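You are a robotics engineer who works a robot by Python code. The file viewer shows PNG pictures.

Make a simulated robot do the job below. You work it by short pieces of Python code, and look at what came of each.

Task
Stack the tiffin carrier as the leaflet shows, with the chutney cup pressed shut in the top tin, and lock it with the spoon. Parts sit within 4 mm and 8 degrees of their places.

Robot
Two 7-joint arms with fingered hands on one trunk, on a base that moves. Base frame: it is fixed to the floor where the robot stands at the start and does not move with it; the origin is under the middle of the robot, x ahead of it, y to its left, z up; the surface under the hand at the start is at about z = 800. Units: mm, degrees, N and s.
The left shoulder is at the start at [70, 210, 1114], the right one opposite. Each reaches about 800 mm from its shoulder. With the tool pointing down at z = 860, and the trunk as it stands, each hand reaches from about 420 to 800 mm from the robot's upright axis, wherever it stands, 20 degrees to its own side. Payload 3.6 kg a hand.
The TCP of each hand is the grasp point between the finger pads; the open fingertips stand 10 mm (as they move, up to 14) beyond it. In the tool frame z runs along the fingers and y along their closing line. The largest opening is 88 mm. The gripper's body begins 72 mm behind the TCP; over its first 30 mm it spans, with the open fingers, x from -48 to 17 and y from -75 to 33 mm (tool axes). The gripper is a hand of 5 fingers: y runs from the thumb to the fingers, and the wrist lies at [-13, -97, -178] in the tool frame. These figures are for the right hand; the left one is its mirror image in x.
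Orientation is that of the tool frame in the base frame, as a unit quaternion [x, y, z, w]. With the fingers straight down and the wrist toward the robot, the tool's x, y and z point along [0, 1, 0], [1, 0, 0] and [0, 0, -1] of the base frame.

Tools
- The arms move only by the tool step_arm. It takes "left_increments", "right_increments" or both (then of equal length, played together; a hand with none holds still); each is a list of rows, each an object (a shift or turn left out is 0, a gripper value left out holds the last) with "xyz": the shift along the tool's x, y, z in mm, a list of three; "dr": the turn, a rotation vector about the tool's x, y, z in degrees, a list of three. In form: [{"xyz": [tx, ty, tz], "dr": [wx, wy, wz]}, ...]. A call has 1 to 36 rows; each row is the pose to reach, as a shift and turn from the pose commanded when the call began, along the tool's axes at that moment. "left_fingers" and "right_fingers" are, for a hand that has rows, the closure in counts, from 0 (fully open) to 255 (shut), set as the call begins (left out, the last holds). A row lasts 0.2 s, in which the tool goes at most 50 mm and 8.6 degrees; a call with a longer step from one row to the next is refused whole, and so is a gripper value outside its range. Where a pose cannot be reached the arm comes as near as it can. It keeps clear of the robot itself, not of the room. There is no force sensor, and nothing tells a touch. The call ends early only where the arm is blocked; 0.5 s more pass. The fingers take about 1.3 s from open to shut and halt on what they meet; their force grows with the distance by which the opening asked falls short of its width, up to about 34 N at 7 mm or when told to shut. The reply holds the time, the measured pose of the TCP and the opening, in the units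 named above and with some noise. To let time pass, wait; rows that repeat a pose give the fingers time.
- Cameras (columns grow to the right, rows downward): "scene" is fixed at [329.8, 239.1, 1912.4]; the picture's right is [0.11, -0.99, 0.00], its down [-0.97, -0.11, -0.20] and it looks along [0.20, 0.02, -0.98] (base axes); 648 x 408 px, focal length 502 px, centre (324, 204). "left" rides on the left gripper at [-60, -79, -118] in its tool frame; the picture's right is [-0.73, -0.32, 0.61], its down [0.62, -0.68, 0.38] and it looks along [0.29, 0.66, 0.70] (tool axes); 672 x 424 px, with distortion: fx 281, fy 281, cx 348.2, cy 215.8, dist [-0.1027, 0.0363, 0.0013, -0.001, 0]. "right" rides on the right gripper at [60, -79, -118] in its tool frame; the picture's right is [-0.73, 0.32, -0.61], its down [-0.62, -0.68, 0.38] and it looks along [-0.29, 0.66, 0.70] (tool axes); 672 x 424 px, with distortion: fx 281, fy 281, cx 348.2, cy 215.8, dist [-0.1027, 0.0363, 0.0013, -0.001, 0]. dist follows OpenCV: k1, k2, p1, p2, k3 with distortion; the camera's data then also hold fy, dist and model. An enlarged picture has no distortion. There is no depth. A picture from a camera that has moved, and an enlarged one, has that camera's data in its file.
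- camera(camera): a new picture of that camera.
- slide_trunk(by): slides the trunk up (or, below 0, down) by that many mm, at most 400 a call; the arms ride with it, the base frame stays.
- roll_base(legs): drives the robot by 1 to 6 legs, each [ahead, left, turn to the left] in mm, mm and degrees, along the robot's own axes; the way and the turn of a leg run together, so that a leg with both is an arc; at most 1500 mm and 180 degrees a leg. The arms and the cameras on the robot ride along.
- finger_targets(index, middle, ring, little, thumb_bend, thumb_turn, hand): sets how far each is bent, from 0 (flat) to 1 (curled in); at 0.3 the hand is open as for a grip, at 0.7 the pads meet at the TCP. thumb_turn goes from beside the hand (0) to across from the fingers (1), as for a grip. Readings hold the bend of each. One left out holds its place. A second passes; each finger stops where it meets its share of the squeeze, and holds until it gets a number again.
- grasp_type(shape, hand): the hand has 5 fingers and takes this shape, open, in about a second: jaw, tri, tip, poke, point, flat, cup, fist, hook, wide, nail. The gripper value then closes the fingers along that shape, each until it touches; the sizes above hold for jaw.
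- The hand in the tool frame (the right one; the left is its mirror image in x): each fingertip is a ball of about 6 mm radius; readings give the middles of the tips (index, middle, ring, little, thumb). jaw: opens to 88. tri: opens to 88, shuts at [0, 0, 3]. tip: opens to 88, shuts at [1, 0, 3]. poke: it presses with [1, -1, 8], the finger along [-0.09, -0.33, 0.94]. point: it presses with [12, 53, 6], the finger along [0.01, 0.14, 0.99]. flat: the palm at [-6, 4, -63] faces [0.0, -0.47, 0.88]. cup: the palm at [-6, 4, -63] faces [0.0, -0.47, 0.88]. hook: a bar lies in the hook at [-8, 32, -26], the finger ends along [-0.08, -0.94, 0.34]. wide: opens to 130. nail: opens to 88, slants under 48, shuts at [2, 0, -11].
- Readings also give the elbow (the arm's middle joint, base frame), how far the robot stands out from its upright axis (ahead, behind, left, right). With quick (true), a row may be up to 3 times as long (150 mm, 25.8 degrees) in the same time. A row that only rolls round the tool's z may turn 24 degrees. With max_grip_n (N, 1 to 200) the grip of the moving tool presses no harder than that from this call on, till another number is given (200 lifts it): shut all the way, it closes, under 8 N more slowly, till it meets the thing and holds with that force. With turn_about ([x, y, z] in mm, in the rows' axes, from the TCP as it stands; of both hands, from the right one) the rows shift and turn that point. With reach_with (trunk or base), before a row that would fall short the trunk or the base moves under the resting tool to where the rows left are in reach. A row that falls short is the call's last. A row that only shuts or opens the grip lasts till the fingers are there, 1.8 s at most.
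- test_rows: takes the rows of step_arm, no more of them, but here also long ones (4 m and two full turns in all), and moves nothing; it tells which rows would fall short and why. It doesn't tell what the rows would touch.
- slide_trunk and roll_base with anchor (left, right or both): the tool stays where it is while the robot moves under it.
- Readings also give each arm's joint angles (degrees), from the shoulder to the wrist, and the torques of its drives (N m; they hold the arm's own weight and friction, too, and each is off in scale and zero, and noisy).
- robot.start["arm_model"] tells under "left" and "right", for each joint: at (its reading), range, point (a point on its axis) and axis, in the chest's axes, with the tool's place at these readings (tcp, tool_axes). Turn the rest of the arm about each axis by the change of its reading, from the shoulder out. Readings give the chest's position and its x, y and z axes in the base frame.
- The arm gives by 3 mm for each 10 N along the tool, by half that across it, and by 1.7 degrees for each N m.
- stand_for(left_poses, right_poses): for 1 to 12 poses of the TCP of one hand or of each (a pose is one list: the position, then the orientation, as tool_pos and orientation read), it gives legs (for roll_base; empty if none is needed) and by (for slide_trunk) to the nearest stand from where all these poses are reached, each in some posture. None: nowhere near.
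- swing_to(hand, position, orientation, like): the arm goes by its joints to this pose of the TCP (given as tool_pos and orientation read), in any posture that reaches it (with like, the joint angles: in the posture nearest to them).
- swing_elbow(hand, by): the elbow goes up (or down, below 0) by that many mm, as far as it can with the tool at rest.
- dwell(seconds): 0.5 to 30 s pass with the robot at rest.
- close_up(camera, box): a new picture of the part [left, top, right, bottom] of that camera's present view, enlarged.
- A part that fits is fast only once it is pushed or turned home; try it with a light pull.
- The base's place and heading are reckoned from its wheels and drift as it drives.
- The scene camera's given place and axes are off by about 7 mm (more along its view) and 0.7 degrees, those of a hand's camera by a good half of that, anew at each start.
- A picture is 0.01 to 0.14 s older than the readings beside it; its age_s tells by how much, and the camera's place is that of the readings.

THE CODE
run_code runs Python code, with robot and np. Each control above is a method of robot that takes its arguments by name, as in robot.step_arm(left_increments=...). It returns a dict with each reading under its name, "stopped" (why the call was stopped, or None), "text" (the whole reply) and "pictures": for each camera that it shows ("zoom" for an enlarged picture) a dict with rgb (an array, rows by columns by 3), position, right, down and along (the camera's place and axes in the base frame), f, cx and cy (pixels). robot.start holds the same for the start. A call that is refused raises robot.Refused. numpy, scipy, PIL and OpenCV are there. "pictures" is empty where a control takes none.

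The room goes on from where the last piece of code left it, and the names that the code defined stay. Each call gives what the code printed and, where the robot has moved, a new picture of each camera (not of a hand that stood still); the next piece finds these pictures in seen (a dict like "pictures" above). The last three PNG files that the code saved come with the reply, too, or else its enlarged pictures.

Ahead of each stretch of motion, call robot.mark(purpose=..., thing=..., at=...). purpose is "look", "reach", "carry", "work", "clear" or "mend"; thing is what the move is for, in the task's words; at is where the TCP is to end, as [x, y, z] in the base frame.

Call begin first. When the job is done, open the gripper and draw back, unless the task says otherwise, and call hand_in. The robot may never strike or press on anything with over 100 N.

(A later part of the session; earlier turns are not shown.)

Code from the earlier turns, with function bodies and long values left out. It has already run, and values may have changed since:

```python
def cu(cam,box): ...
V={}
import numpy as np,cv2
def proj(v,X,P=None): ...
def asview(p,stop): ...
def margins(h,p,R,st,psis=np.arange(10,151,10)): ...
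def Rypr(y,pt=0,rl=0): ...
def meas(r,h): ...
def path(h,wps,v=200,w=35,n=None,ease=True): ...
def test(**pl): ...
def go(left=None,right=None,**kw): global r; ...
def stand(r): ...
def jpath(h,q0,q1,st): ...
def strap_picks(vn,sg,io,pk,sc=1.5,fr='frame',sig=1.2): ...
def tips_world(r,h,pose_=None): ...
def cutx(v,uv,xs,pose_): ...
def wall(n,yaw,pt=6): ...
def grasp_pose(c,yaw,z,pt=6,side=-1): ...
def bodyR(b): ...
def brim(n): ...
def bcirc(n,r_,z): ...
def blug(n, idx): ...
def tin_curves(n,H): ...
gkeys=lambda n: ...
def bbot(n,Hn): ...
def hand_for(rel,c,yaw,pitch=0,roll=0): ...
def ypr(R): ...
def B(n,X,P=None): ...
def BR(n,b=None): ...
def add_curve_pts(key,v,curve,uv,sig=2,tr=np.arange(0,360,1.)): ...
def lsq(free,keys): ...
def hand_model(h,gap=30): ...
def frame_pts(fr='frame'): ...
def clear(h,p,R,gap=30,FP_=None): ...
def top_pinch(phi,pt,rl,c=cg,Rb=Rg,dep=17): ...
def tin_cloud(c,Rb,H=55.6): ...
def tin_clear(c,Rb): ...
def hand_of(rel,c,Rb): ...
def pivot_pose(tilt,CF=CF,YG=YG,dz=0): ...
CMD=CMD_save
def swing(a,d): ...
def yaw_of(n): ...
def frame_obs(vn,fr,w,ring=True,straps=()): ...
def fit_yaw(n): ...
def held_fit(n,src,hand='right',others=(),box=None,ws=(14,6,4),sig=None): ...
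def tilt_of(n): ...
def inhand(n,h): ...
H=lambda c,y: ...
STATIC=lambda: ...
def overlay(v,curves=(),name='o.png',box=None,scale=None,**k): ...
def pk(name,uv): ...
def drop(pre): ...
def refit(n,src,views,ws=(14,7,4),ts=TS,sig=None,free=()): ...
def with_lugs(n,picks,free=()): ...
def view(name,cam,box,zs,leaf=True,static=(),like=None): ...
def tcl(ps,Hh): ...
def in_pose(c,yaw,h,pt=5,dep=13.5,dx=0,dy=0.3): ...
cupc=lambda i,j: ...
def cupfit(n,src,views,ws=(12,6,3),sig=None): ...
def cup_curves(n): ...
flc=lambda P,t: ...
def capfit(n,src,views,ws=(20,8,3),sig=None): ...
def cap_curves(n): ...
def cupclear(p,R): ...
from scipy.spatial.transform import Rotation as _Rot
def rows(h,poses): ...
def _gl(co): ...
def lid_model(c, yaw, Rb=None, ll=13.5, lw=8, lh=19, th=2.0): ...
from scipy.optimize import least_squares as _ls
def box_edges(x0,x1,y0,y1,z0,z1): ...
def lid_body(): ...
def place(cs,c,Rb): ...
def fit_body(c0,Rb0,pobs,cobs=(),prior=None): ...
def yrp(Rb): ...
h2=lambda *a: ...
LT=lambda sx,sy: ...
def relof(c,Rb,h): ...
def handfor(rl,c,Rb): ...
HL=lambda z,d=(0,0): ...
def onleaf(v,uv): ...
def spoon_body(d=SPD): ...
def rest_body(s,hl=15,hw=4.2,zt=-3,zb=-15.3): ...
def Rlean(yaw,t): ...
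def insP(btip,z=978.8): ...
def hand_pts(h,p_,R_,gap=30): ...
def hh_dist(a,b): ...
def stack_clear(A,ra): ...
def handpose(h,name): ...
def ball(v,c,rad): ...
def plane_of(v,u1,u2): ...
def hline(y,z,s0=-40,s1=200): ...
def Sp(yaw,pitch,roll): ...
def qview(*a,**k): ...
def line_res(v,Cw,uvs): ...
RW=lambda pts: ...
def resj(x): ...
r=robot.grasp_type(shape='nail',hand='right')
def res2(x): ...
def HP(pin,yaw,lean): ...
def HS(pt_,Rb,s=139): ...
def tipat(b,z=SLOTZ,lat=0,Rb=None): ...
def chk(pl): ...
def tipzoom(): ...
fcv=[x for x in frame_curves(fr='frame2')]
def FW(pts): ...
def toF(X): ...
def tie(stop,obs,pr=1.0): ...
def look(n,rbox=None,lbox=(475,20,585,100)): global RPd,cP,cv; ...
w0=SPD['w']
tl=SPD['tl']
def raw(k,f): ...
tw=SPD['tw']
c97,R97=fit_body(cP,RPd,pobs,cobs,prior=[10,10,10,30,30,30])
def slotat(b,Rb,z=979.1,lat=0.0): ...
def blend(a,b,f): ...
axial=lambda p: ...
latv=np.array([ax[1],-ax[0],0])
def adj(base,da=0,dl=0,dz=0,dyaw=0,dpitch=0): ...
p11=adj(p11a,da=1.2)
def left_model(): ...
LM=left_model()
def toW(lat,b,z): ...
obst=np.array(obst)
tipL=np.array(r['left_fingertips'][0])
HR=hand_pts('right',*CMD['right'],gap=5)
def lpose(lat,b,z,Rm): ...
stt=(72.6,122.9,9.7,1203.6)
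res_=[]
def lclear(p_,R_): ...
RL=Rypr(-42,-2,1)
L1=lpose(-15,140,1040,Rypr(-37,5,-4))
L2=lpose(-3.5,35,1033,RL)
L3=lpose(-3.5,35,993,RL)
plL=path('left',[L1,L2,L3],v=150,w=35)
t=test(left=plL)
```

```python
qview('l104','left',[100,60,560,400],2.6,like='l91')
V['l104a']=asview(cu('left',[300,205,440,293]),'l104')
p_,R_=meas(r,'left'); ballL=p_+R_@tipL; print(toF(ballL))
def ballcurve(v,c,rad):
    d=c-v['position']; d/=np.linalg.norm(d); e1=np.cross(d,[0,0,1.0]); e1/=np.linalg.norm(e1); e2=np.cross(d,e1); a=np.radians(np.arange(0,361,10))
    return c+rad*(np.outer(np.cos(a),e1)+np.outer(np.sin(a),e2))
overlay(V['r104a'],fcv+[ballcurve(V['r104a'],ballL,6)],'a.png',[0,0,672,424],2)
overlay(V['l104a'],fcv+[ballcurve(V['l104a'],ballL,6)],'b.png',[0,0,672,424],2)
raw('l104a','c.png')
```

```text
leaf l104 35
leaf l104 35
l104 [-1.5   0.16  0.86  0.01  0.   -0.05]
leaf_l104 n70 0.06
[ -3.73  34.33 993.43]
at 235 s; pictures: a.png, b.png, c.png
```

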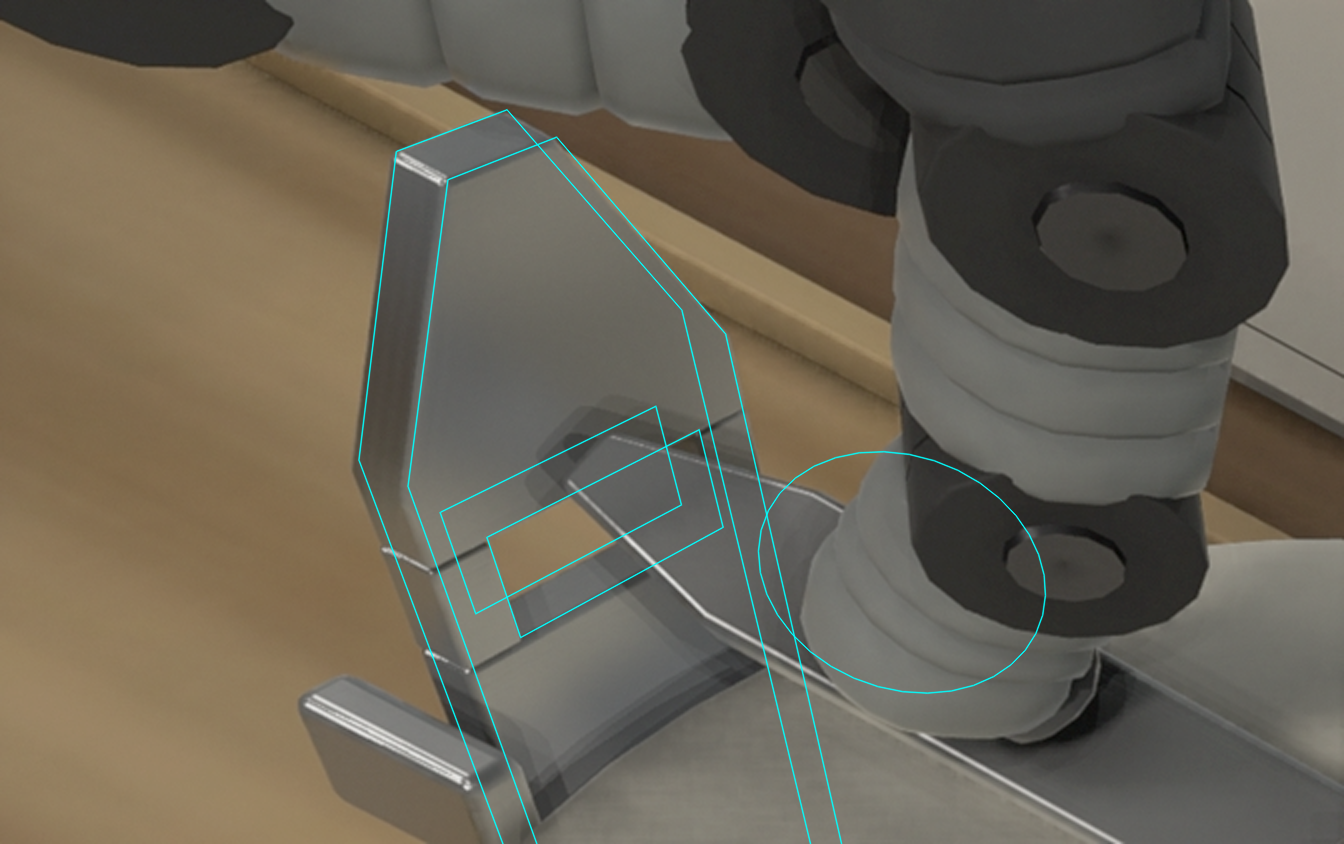

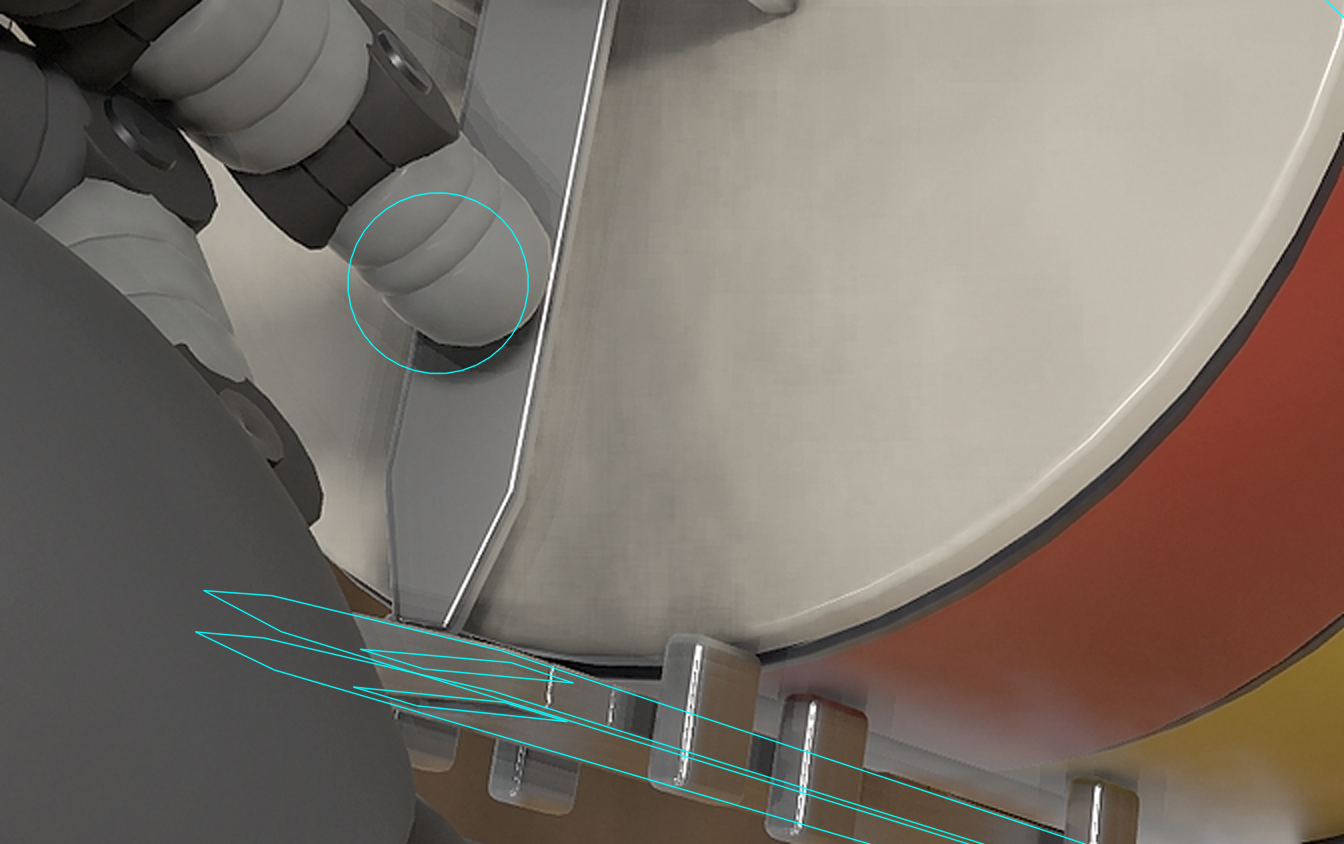

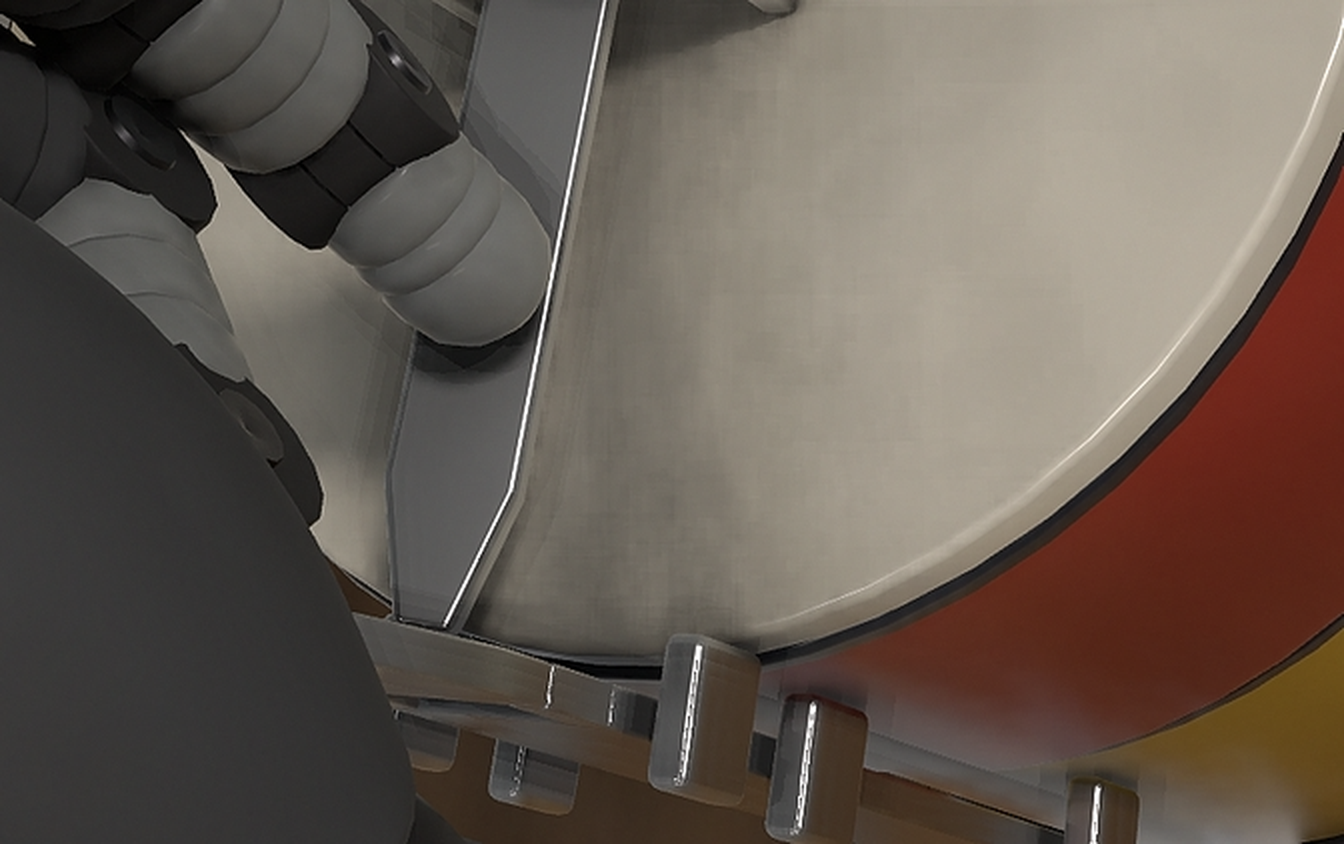

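```python
def tri2(obs):
    X0=toW(0,35,990)
    s=_ls(lambda X: np.concatenate([proj(V[v],X[None])[0]-uv for v,uv in obs]),X0)
    return s.x,s.fun
Xb,e=tri2([('r104a',h2(941,622)),('l104a',h2(467,262))]); print('ball',toF(Xb),e)
pobs=[('r104a',[tl,-w0,0],h2(706,614)),('r104a',[0,-tw,0],h2(563,482)),('r104a',[0,tw,0],h2(610,431)),('l104a',[tl,-w0,0],h2(514,487))]
cobs=[('r104a',hline(-w0,0,0,157),[h2(800,668),h2(930,739),h2(1110,839)]),
      ('r104a',hline(w0,0,0,157),[h2(835,503),h2(1120,657),h2(1330,772)]),
      ('l104a',hline(-w0,0,0,157),[h2(608,10),h2(573,200),h2(535,380)]),
      ('l104a',hline(w0,0,0,157),[h2(480,10),h2(410,350),h2(392,440)]),
      ('s104',hline(w0,0,0,157),[h2(700,434),h2(900,424),h2(1005,419)]),
      ('s104',hline(-w0,0,0,157),[h2(510,506),h2(700,494),h2(900,481),h2(1005,474)])]
c104,R104=fit_body(c97,R97,pobs,cobs,prior=[10,10,10,30,30,30])
for s in (0,24,57,116,129,199):
    print(s,np.round(toF(c104+R104@[s,0,-1.5]),2))
print(yrp(R104),'ball in spoon',R104.T@(Xb-c104))
cvs=place(spoon_body(),c104,R104)+fcv
overlay(V['r104a'],cvs+[ballcurve(V['r104a'],Xb,5.8)],'a.png',[0,0,672,424],2)
overlay(V['l104a'],cvs+[ballcurve(V['l104a'],Xb,5.8)],'b.png',[0,0,672,424],2)
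```

```text
ball [ -4.12  32.33 991.53] [-0.45  0.99 -1.39 -0.15]
res [ 0.06  0.38 -0.38 -0.13  0.3  -0.07  0.03  0.09 -0.14 -0.17 -0.13  0.22 -0.1  -0.25  0.33  0.36  0.03  0.06 -0.    0.02 -0.17  0.13  0.33  0.13  0.03 -0.14
 -0.26  0.1   0.    0.14  0.02  0.01 -0.01]
0 [ -0.38  56.38 984.1 ]
24 [ -0.18  32.39 983.26]
57 [  0.09  -0.59 982.12]
116 [  0.57 -59.55 980.07]
129 [  0.67 -72.54 979.62]
199 [   1.24 -142.5   977.19]
[-79.73   1.99  19.02] ball in spoon [23.74 -1.03  7.59]
at 235 s; pictures: a.png, b.png
```

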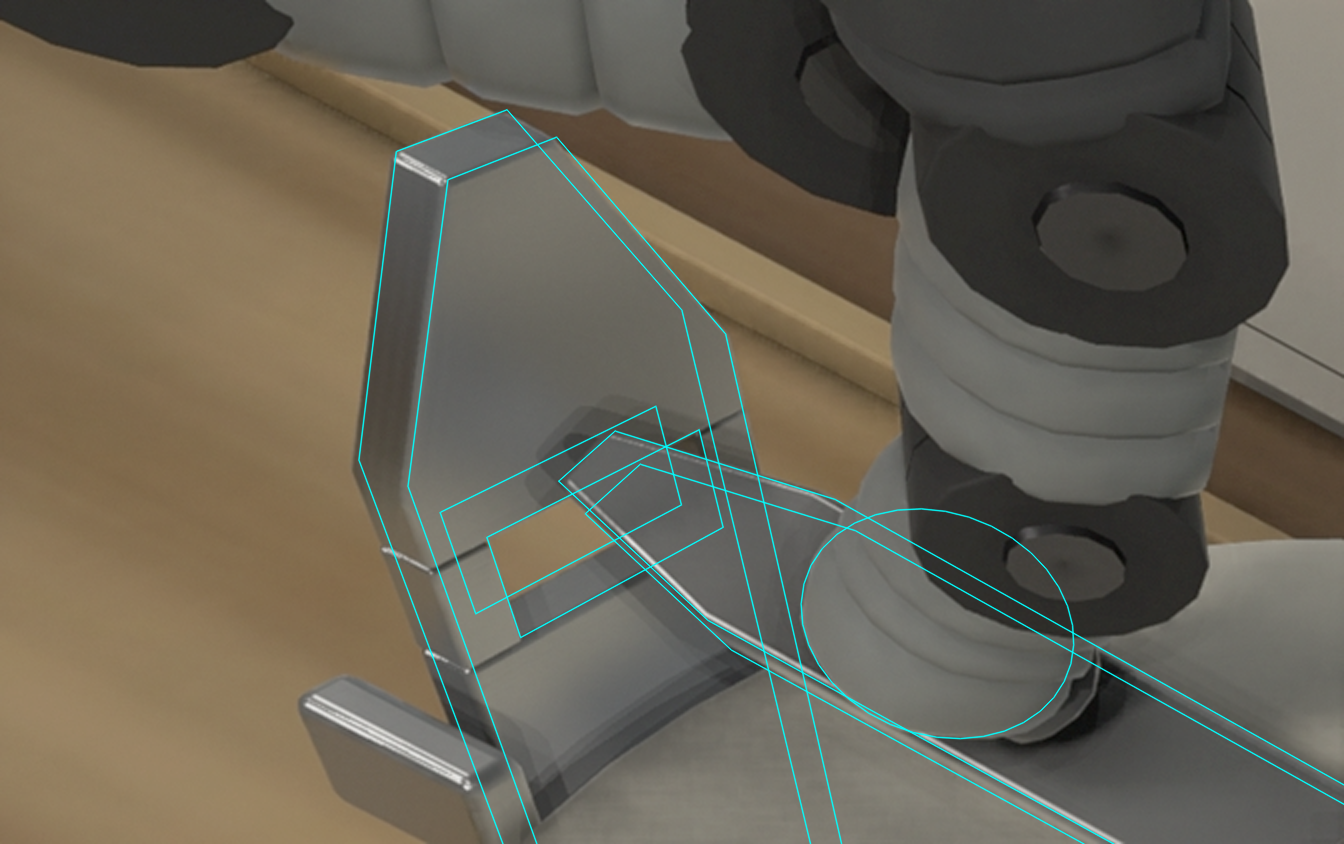

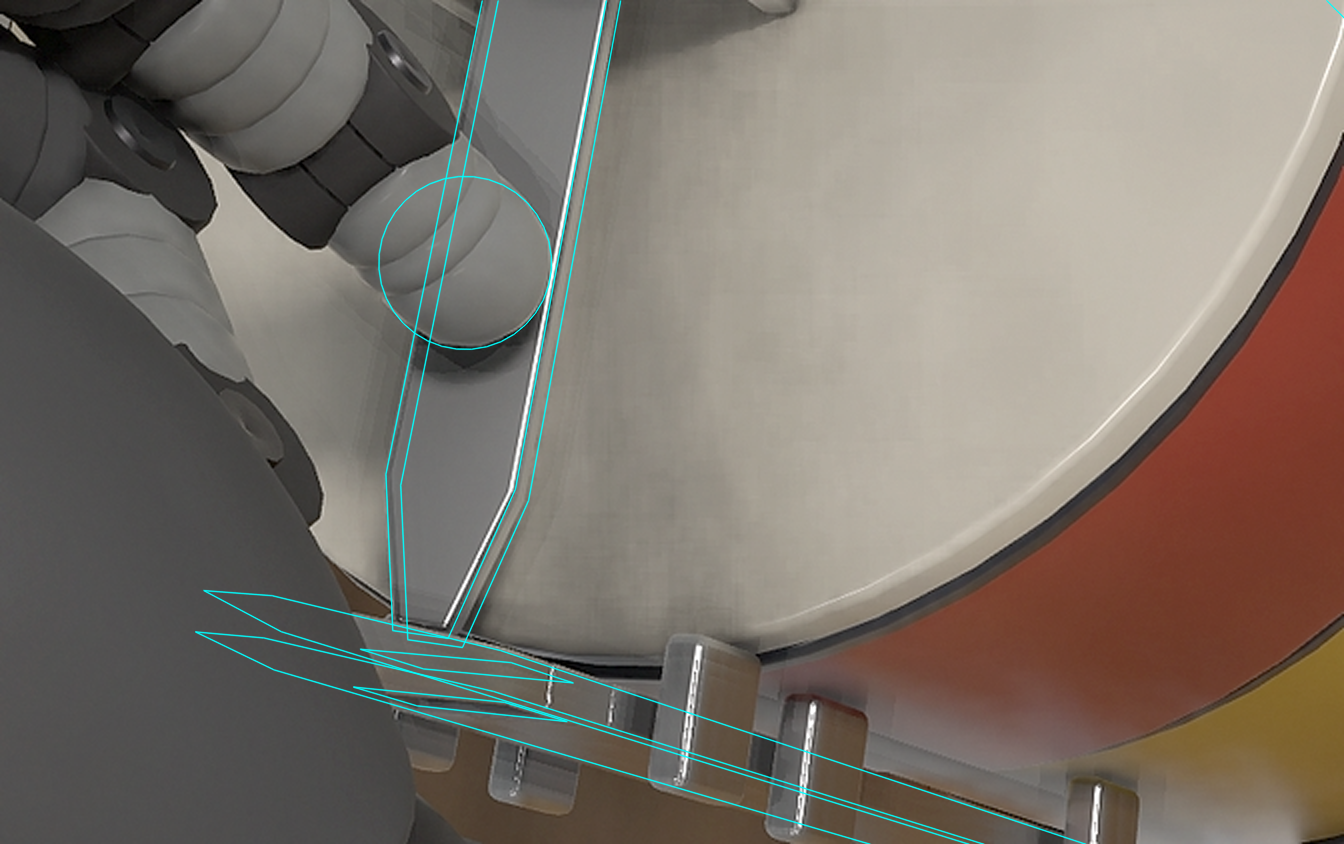

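```python
L4=(L3[0]+latv*0.3+np.array([0,0,-5.8]),RL)
robot.mark(purpose='work',thing='spoon',at=[float(x) for x in L4[0]])
go(left=path('left',[L4],v=12))
def look2(n):
    qview('r%d'%n,'right',[20,20,672,340],2.6,like='r91')
    qview('l%d'%n,'left',[100,60,560,400],2.6,like='l104')
    V['r%da'%n]=asview(cu('right',[60,80,200,168]),'r%d'%n)
    V['l%da'%n]=asview(cu('left',[300,205,440,293]),'l%d'%n)
    V['s%d'%n]=asview(cu('scene',[365,125,473,193]),'s0')
    raw('r%da'%n,'a.png'); raw('l%da'%n,'b.png'); raw('s%d'%n,'c.png')
look2(105)
```

```text
t 236.5 stopped None
left [600.0, 148.2, 991.0] ypr [-42.04   2.14   0.83] gap 43.4 q [93.2, 19.0, -99.4, 93.8, 74.8, -50.3, 29.8] 
   tq [14.82, 1.27, 5.26, -0.41, -0.08, 0.33, 0.01] tips [[0.7, 26.4, 2.5], [7.0, -3.6, -39.9], [21.3, -6.5, -45.8], [29.7, -6.8, -51.7], [-0.8, -28.7, 2.1]] bend [0.5, 0.93, 0.95, 0.96, 0.5, 1.0]
robot [68.0, 121.8, 9.6] chest [73.9, 122.0, 1202.8]
   err left [-0.29 -0.54  0.39] [-0.03  0.22 -0.03]
leaf r105 99
leaf r105 103
r105 [ 0.19  0.69  0.23  0.02 -0.06  0.09]
leaf_r105 n206 0.04
leaf l105 38
leaf l105 38
l105 [ 0.49  0.07  0.13  0.   -0.06  0.04]
leaf_l105 n76 0.07
at 236 s; pictures: scene, left, a.png, b.png, c.png
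```

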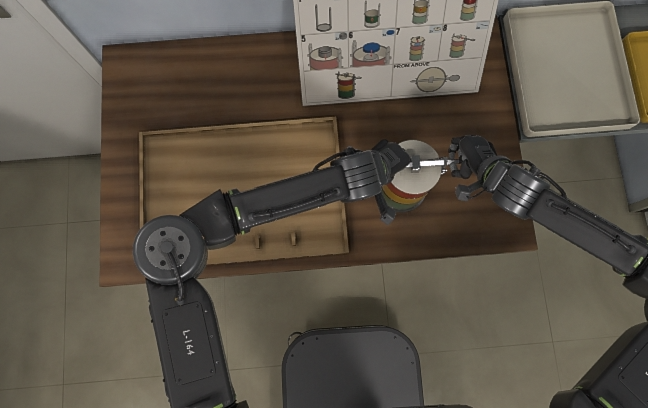

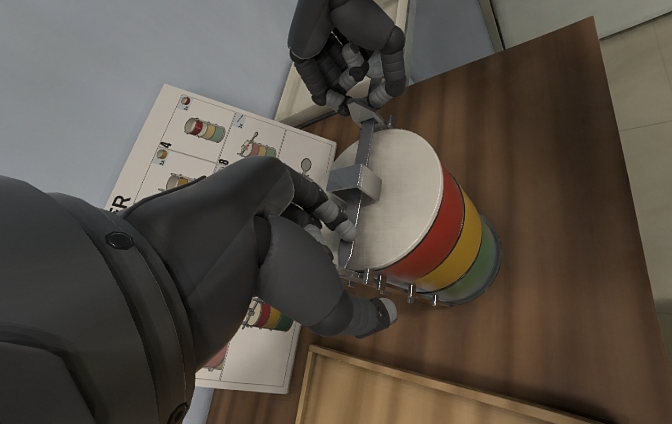

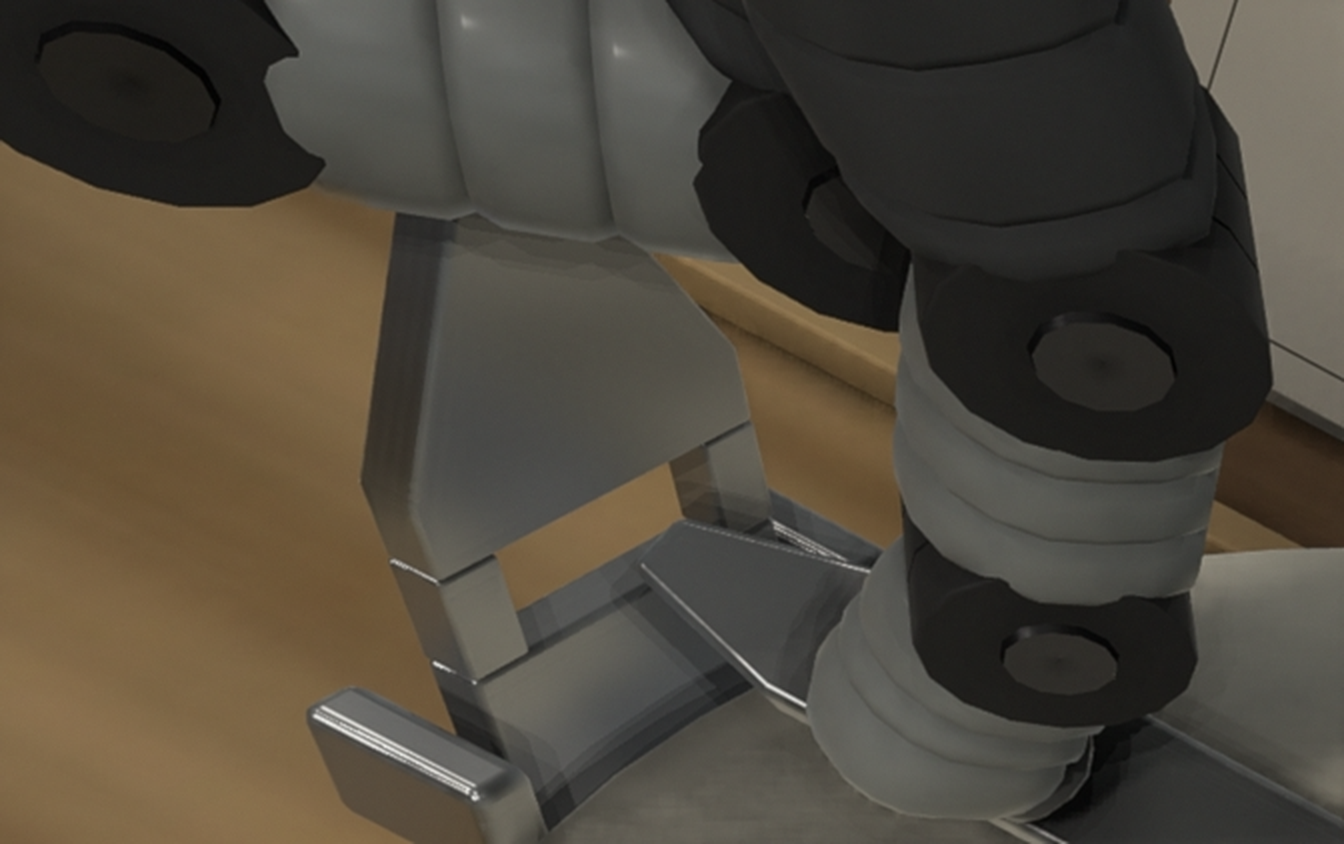

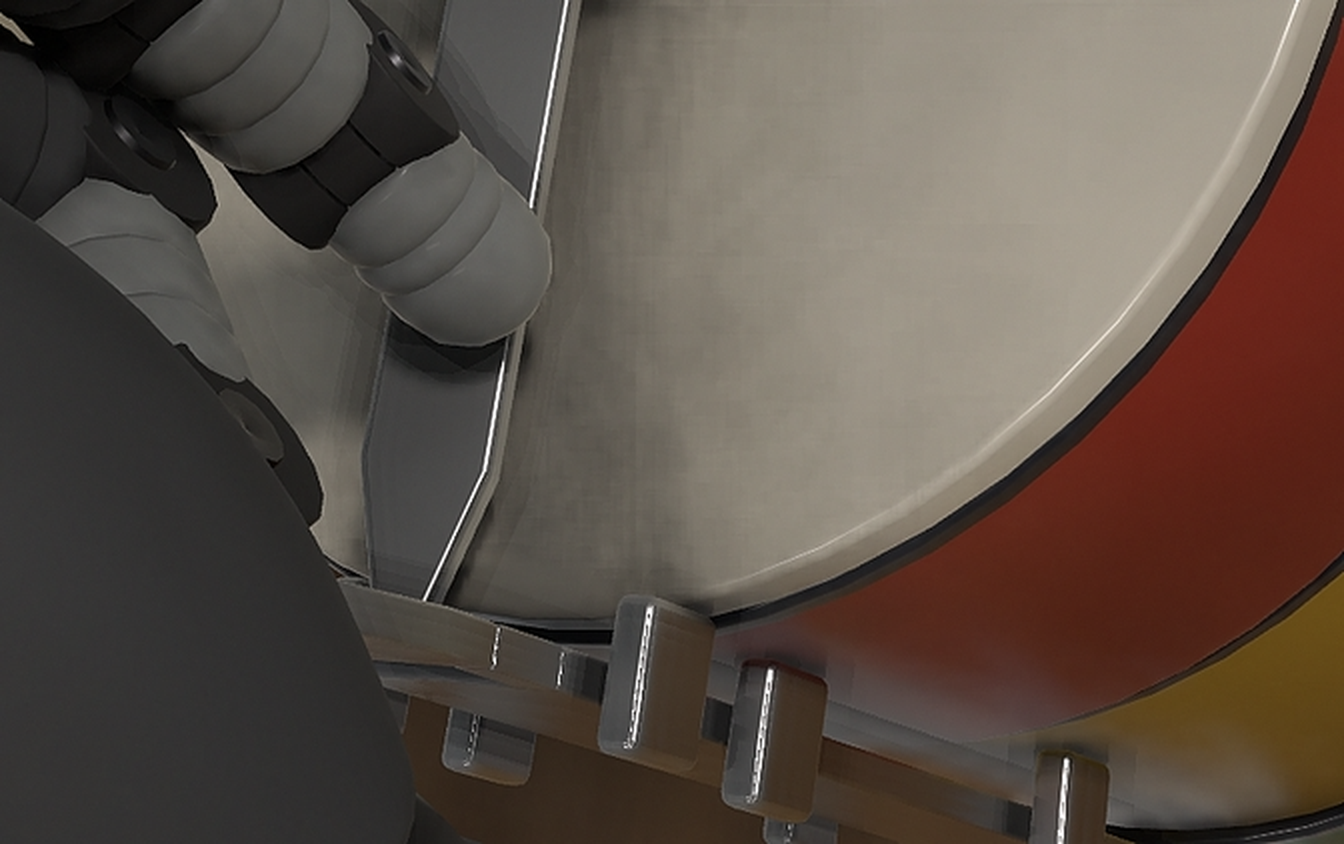

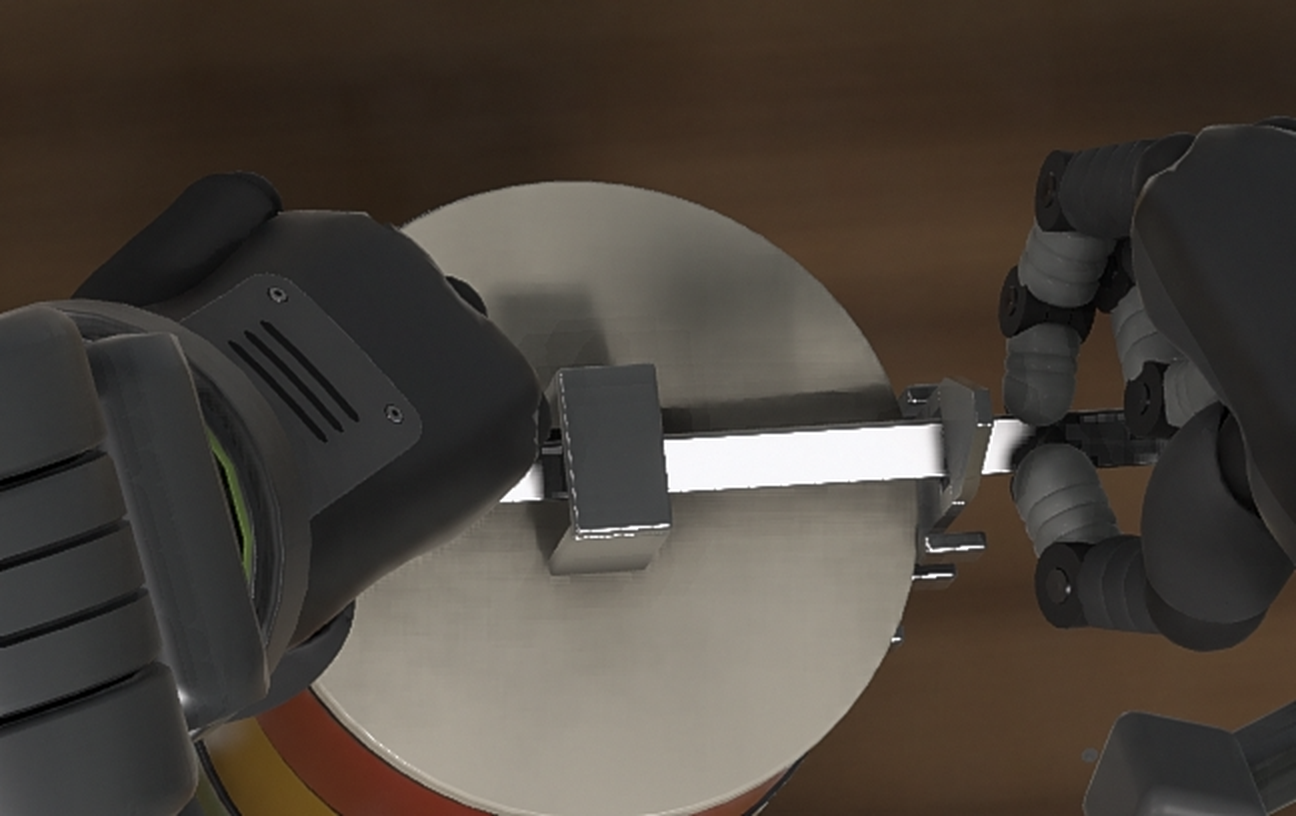

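```python
pobs=[('r105a',[tl,-w0,0],h2(766,686)),('r105a',[0,-tw,0],h2(638,564)),('r105a',[0,tw,0],h2(683,517)),('l105a',[tl,-w0,0],h2(488,470))]
cobs=[('r105a',hline(-w0,0,0,157),[h2(800,705),h2(1020,822),h2(1058,841)]),
      ('r105a',hline(w0,0,0,157),[h2(1160,716),h2(1330,802)]),
      ('l105a',hline(-w0,0,0,157),[h2(567,10),h2(537,190),h2(504,370)]),
      ('l105a',hline(w0,0,0,157),[h2(442,10),h2(384,330),h2(366,420)]),
      ('s105',hline(w0,0,0,157),[h2(700,432),h2(900,422),h2(1005,417)]),
      ('s105',hline(-w0,0,0,157),[h2(510,503),h2(700,491),h2(900,480),h2(1005,473)])]
c105,R105=fit_body(c104,R104,pobs,cobs,prior=[10,10,10,30,30,30])
for s in (0,24,57,116,129,199):
    print(s,np.round(toF(c105+R105@[s,0,-1.5]),2))
Xb,e=tri2([('r105a',h2(940,706)),('l105a',h2(467,262))]); print('ball',toF(Xb),e)
print(yrp(R105),'ball in spoon',R105.T@(Xb-c105))
cvs=place(spoon_body(),c105,R105)+fcv
overlay(V['r105a'],cvs+[ballcurve(V['r105a'],Xb,5.8)],'a.png',[0,0,672,424],2)
overlay(V['l105a'],cvs+[ballcurve(V['l105a'],Xb,5.8)],'b.png',[0,0,672,424],2)
```

```text
res [ 0.12  0.13 -0.36 -0.04  0.18 -0.17  0.15 -0.01  0.01  0.08  0.03  0.07 -0.16  0.12  0.08 -0.19  0.1  -0.02 -0.17 -0.07  0.06  0.17  0.28 -0.01 -0.05 -0.28
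  0.06  0.02 -0.14 -0.03 -0.01 -0.01]
0 [  2.57  56.61 977.06]
24 [  2.11  32.63 978.  ]
57 [  1.48  -0.34 979.28]
116 [  0.35 -59.29 981.58]
129 [  0.1  -72.27 982.08]
199 [  -1.24 -142.21  984.8 ]
ball [ -3.72  33.83 985.01] [-0.26  0.61 -0.82 -0.06]
[-81.3   -2.23  19.67] ball in spoon [23.18 -3.14  7.11]
at 236 s; pictures: a.png, b.png
```

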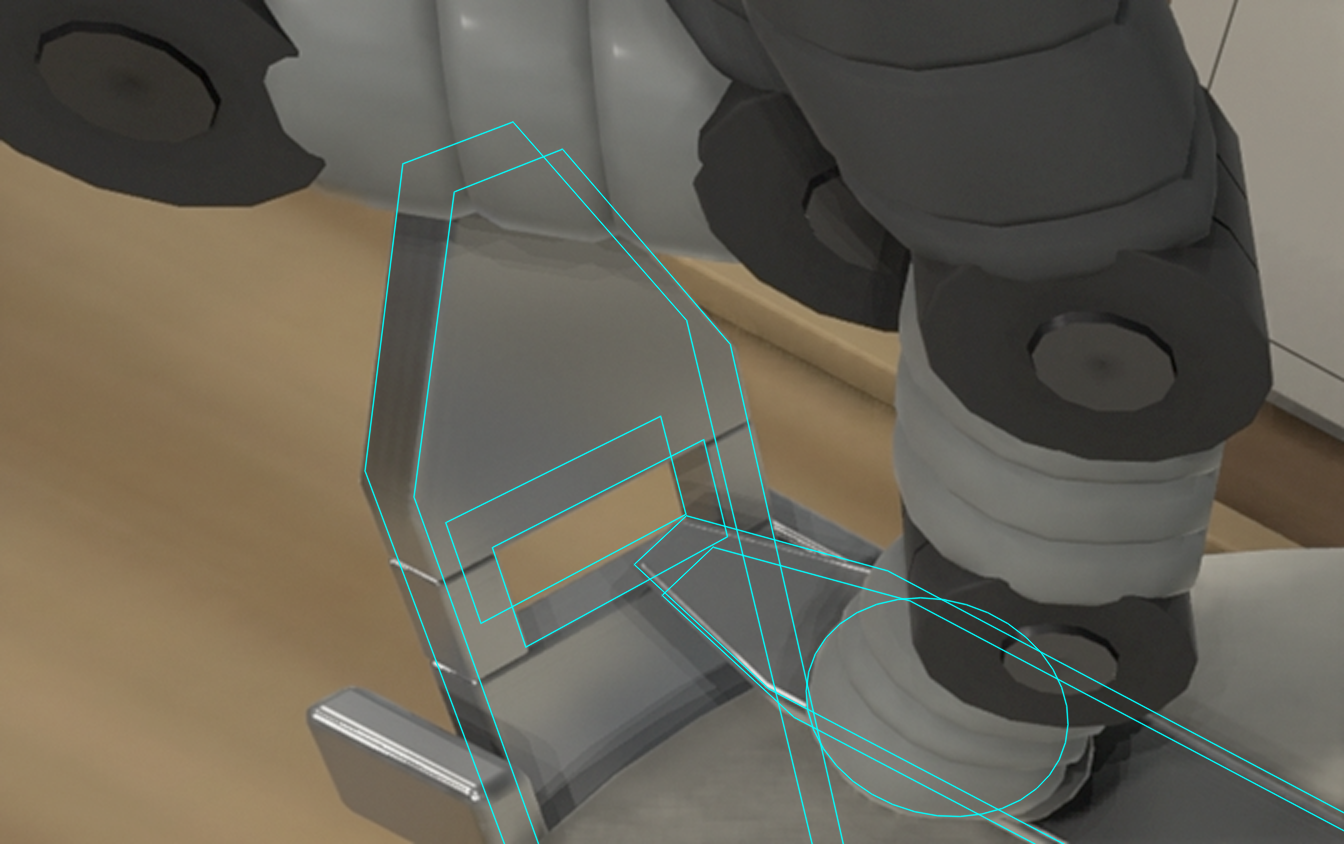

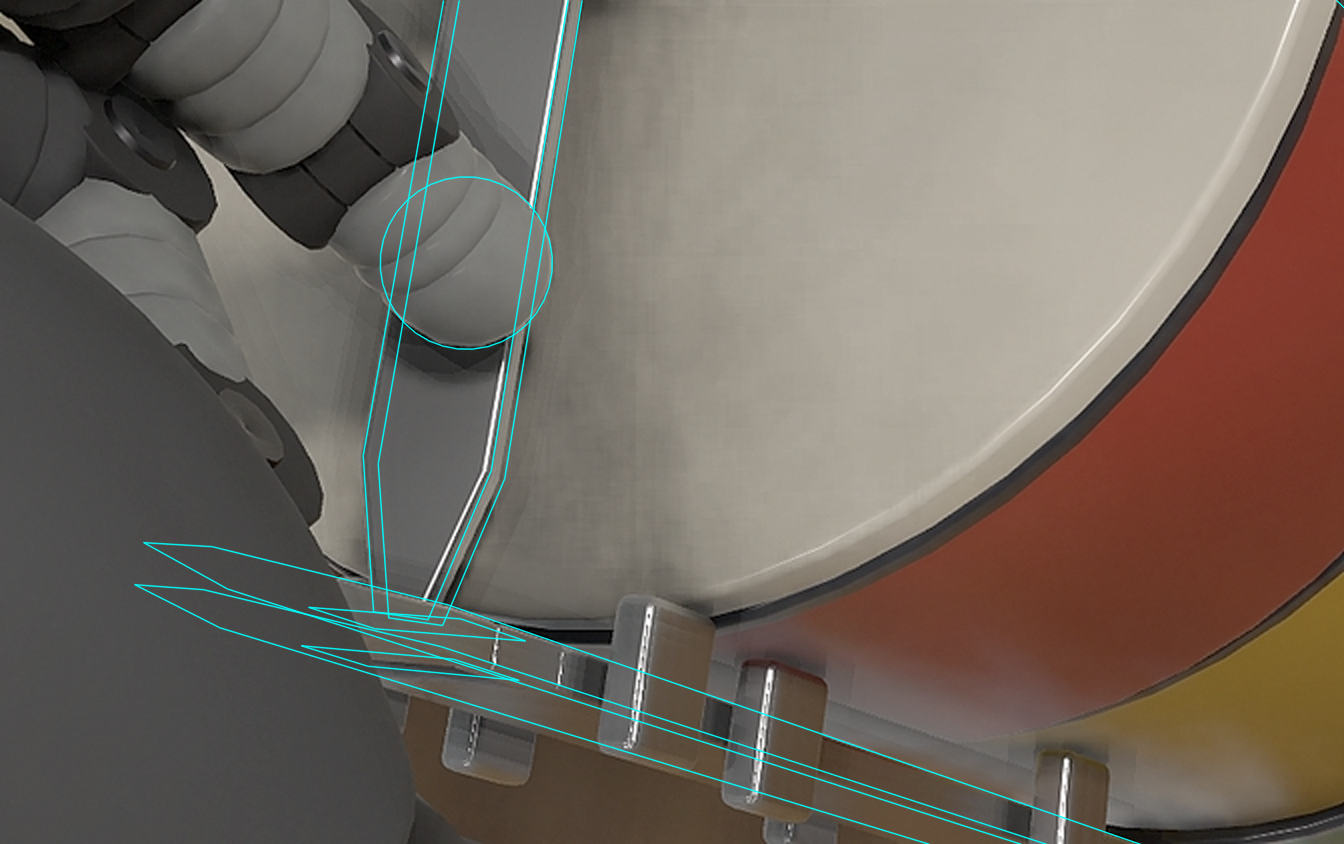

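```python
def fit_slot(c0,Rb0,pobs,cobs,zs=979.1,wz=3,roll=20):
    def pose_(x): return np.asarray(c0)+x[:3], _Rot.from_rotvec(np.radians(x[3:6])).as_matrix()@Rb0
    def res(x):
        c,Rb=pose_(x); o=[]
        for v,X,uv in pobs:
            v=V[v]; Xw=c+Rb@np.asarray(X,float); k=np.linalg.norm(Xw-v['position'])/v['f']
            o+=list((proj(v,Xw[None])[0]-np.asarray(uv,float))*k)
        for v,C,uvs in cobs:
            v=V[v]; Cw=c+C@Rb.T; U=proj(v,Cw); k=np.linalg.norm(Cw.mean(0)-v['position'])/v['f']; D=U[1]-U[0]; n=np.array([-D[1],D[0]])/np.linalg.norm(D)
            for uv in np.asarray(uvs,float): o.append(k*((uv-U[0])@n))
        s=toF(c)[1]+58.5
        o.append(wz*((c+Rb@[s,0,-1.5])[2]-zs))
        if roll is not None: o.append(0.2*(yrp(Rb)[2]-roll))
        return np.array(o)
    s=_ls(res,np.zeros(6)); print('res',np.round(s.fun,2)); return pose_(s.x)
c105,R105=fit_slot(c104,R104,pobs,cobs)
for s in (0,24,57,116,129):
    print(s,np.round(toF(c105+R105@[s,0,-1.5]),2))
print(yrp(R105),'ball in spoon',R105.T@(Xb-c105))
```

```text
res [ 0.3   0.12 -0.32 -0.25  0.24 -0.38  0.1  -0.09  0.07  0.03 -0.05 -0.03 -0.36 -0.14 -0.06 -0.19 -0.21 -0.06 -0.14 -0.02  0.1   0.2   0.36  0.06  0.01 -0.22
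  0.06 -0.08]
0 [  2.59  56.56 977.31]
24 [  2.28  32.57 977.68]
57 [  1.86  -0.42 978.2 ]
116 [  1.11 -59.41 979.13]
129 [  0.95 -72.41 979.34]
[-80.93  -0.9   19.58] ball in spoon [22.93 -3.21  7.44]
at 236 s; pictures: none, as the robot has not moved
```

```python
L5=(L4[0]-latv*1.0+np.array([0,0,1.2]),RL)
p12=adj(p11,dz=-0.25,dpitch=0.8,dyaw=0.4,da=0.3)
go(left=path('left',[L5],n=2),right=path('right',[p12],n=2))
look2(106)
```

```text
t 237.2 stopped None
left [599.4, 148.4, 992.3] ypr [-42.04   2.14   0.83] gap 43.4 q [93.3, 19.2, -99.3, 94.0, 74.9, -50.4, 29.8] 
   tq [15.51, 1.22, 5.41, -0.24, -0.13, 0.3, 0.1] tips [[0.7, 26.4, 2.5], [7.0, -3.6, -39.9], [21.3, -6.5, -45.8], [29.7, -6.8, -51.7], [-0.8, -28.7, 2.1]] bend [0.5, 0.93, 0.95, 0.96, 0.5, 1.0]
right [644.4, 25.9, 972.4] ypr [ 9.51 -2.29 16.54] gap 2.8 q [78.6, 60.6, -88.4, 112.1, 53.9, -50.3, 68.6] 
   tq [8.04, 3.46, 4.88, -0.23, -0.33, 0.22, 0.13] tips [[2.7, 6.1, -9.5], [-6.9, -2.6, -47.8], [-21.0, -4.3, -54.5], [-30.3, -4.9, -58.2], [2.8, -9.6, -10.9]] bend [0.75, 0.99, 1.0, 1.0, 0.5, 1.0]
robot [68.0, 121.8, 9.6] chest [73.8, 121.8, 1202.8]
   err left [ 0.1  -0.17  0.49] [-0.03  0.22 -0.03]
   err right [-1.3  -3.02  0.72] [ 0.01 -0.29 -0.22]
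leaf r106 99
leaf r106 103
r106 [ 0.33  0.62 -0.06  0.2   0.02 -0.04]
leaf_r106 n206 0.06
leaf l106 38
leaf l106 39
l106 [-0.35  0.13  0.23  0.03 -0.01 -0.01]
leaf_l106 n78 0.06
at 237 s; pictures: scene, a.png, b.png, c.png
```

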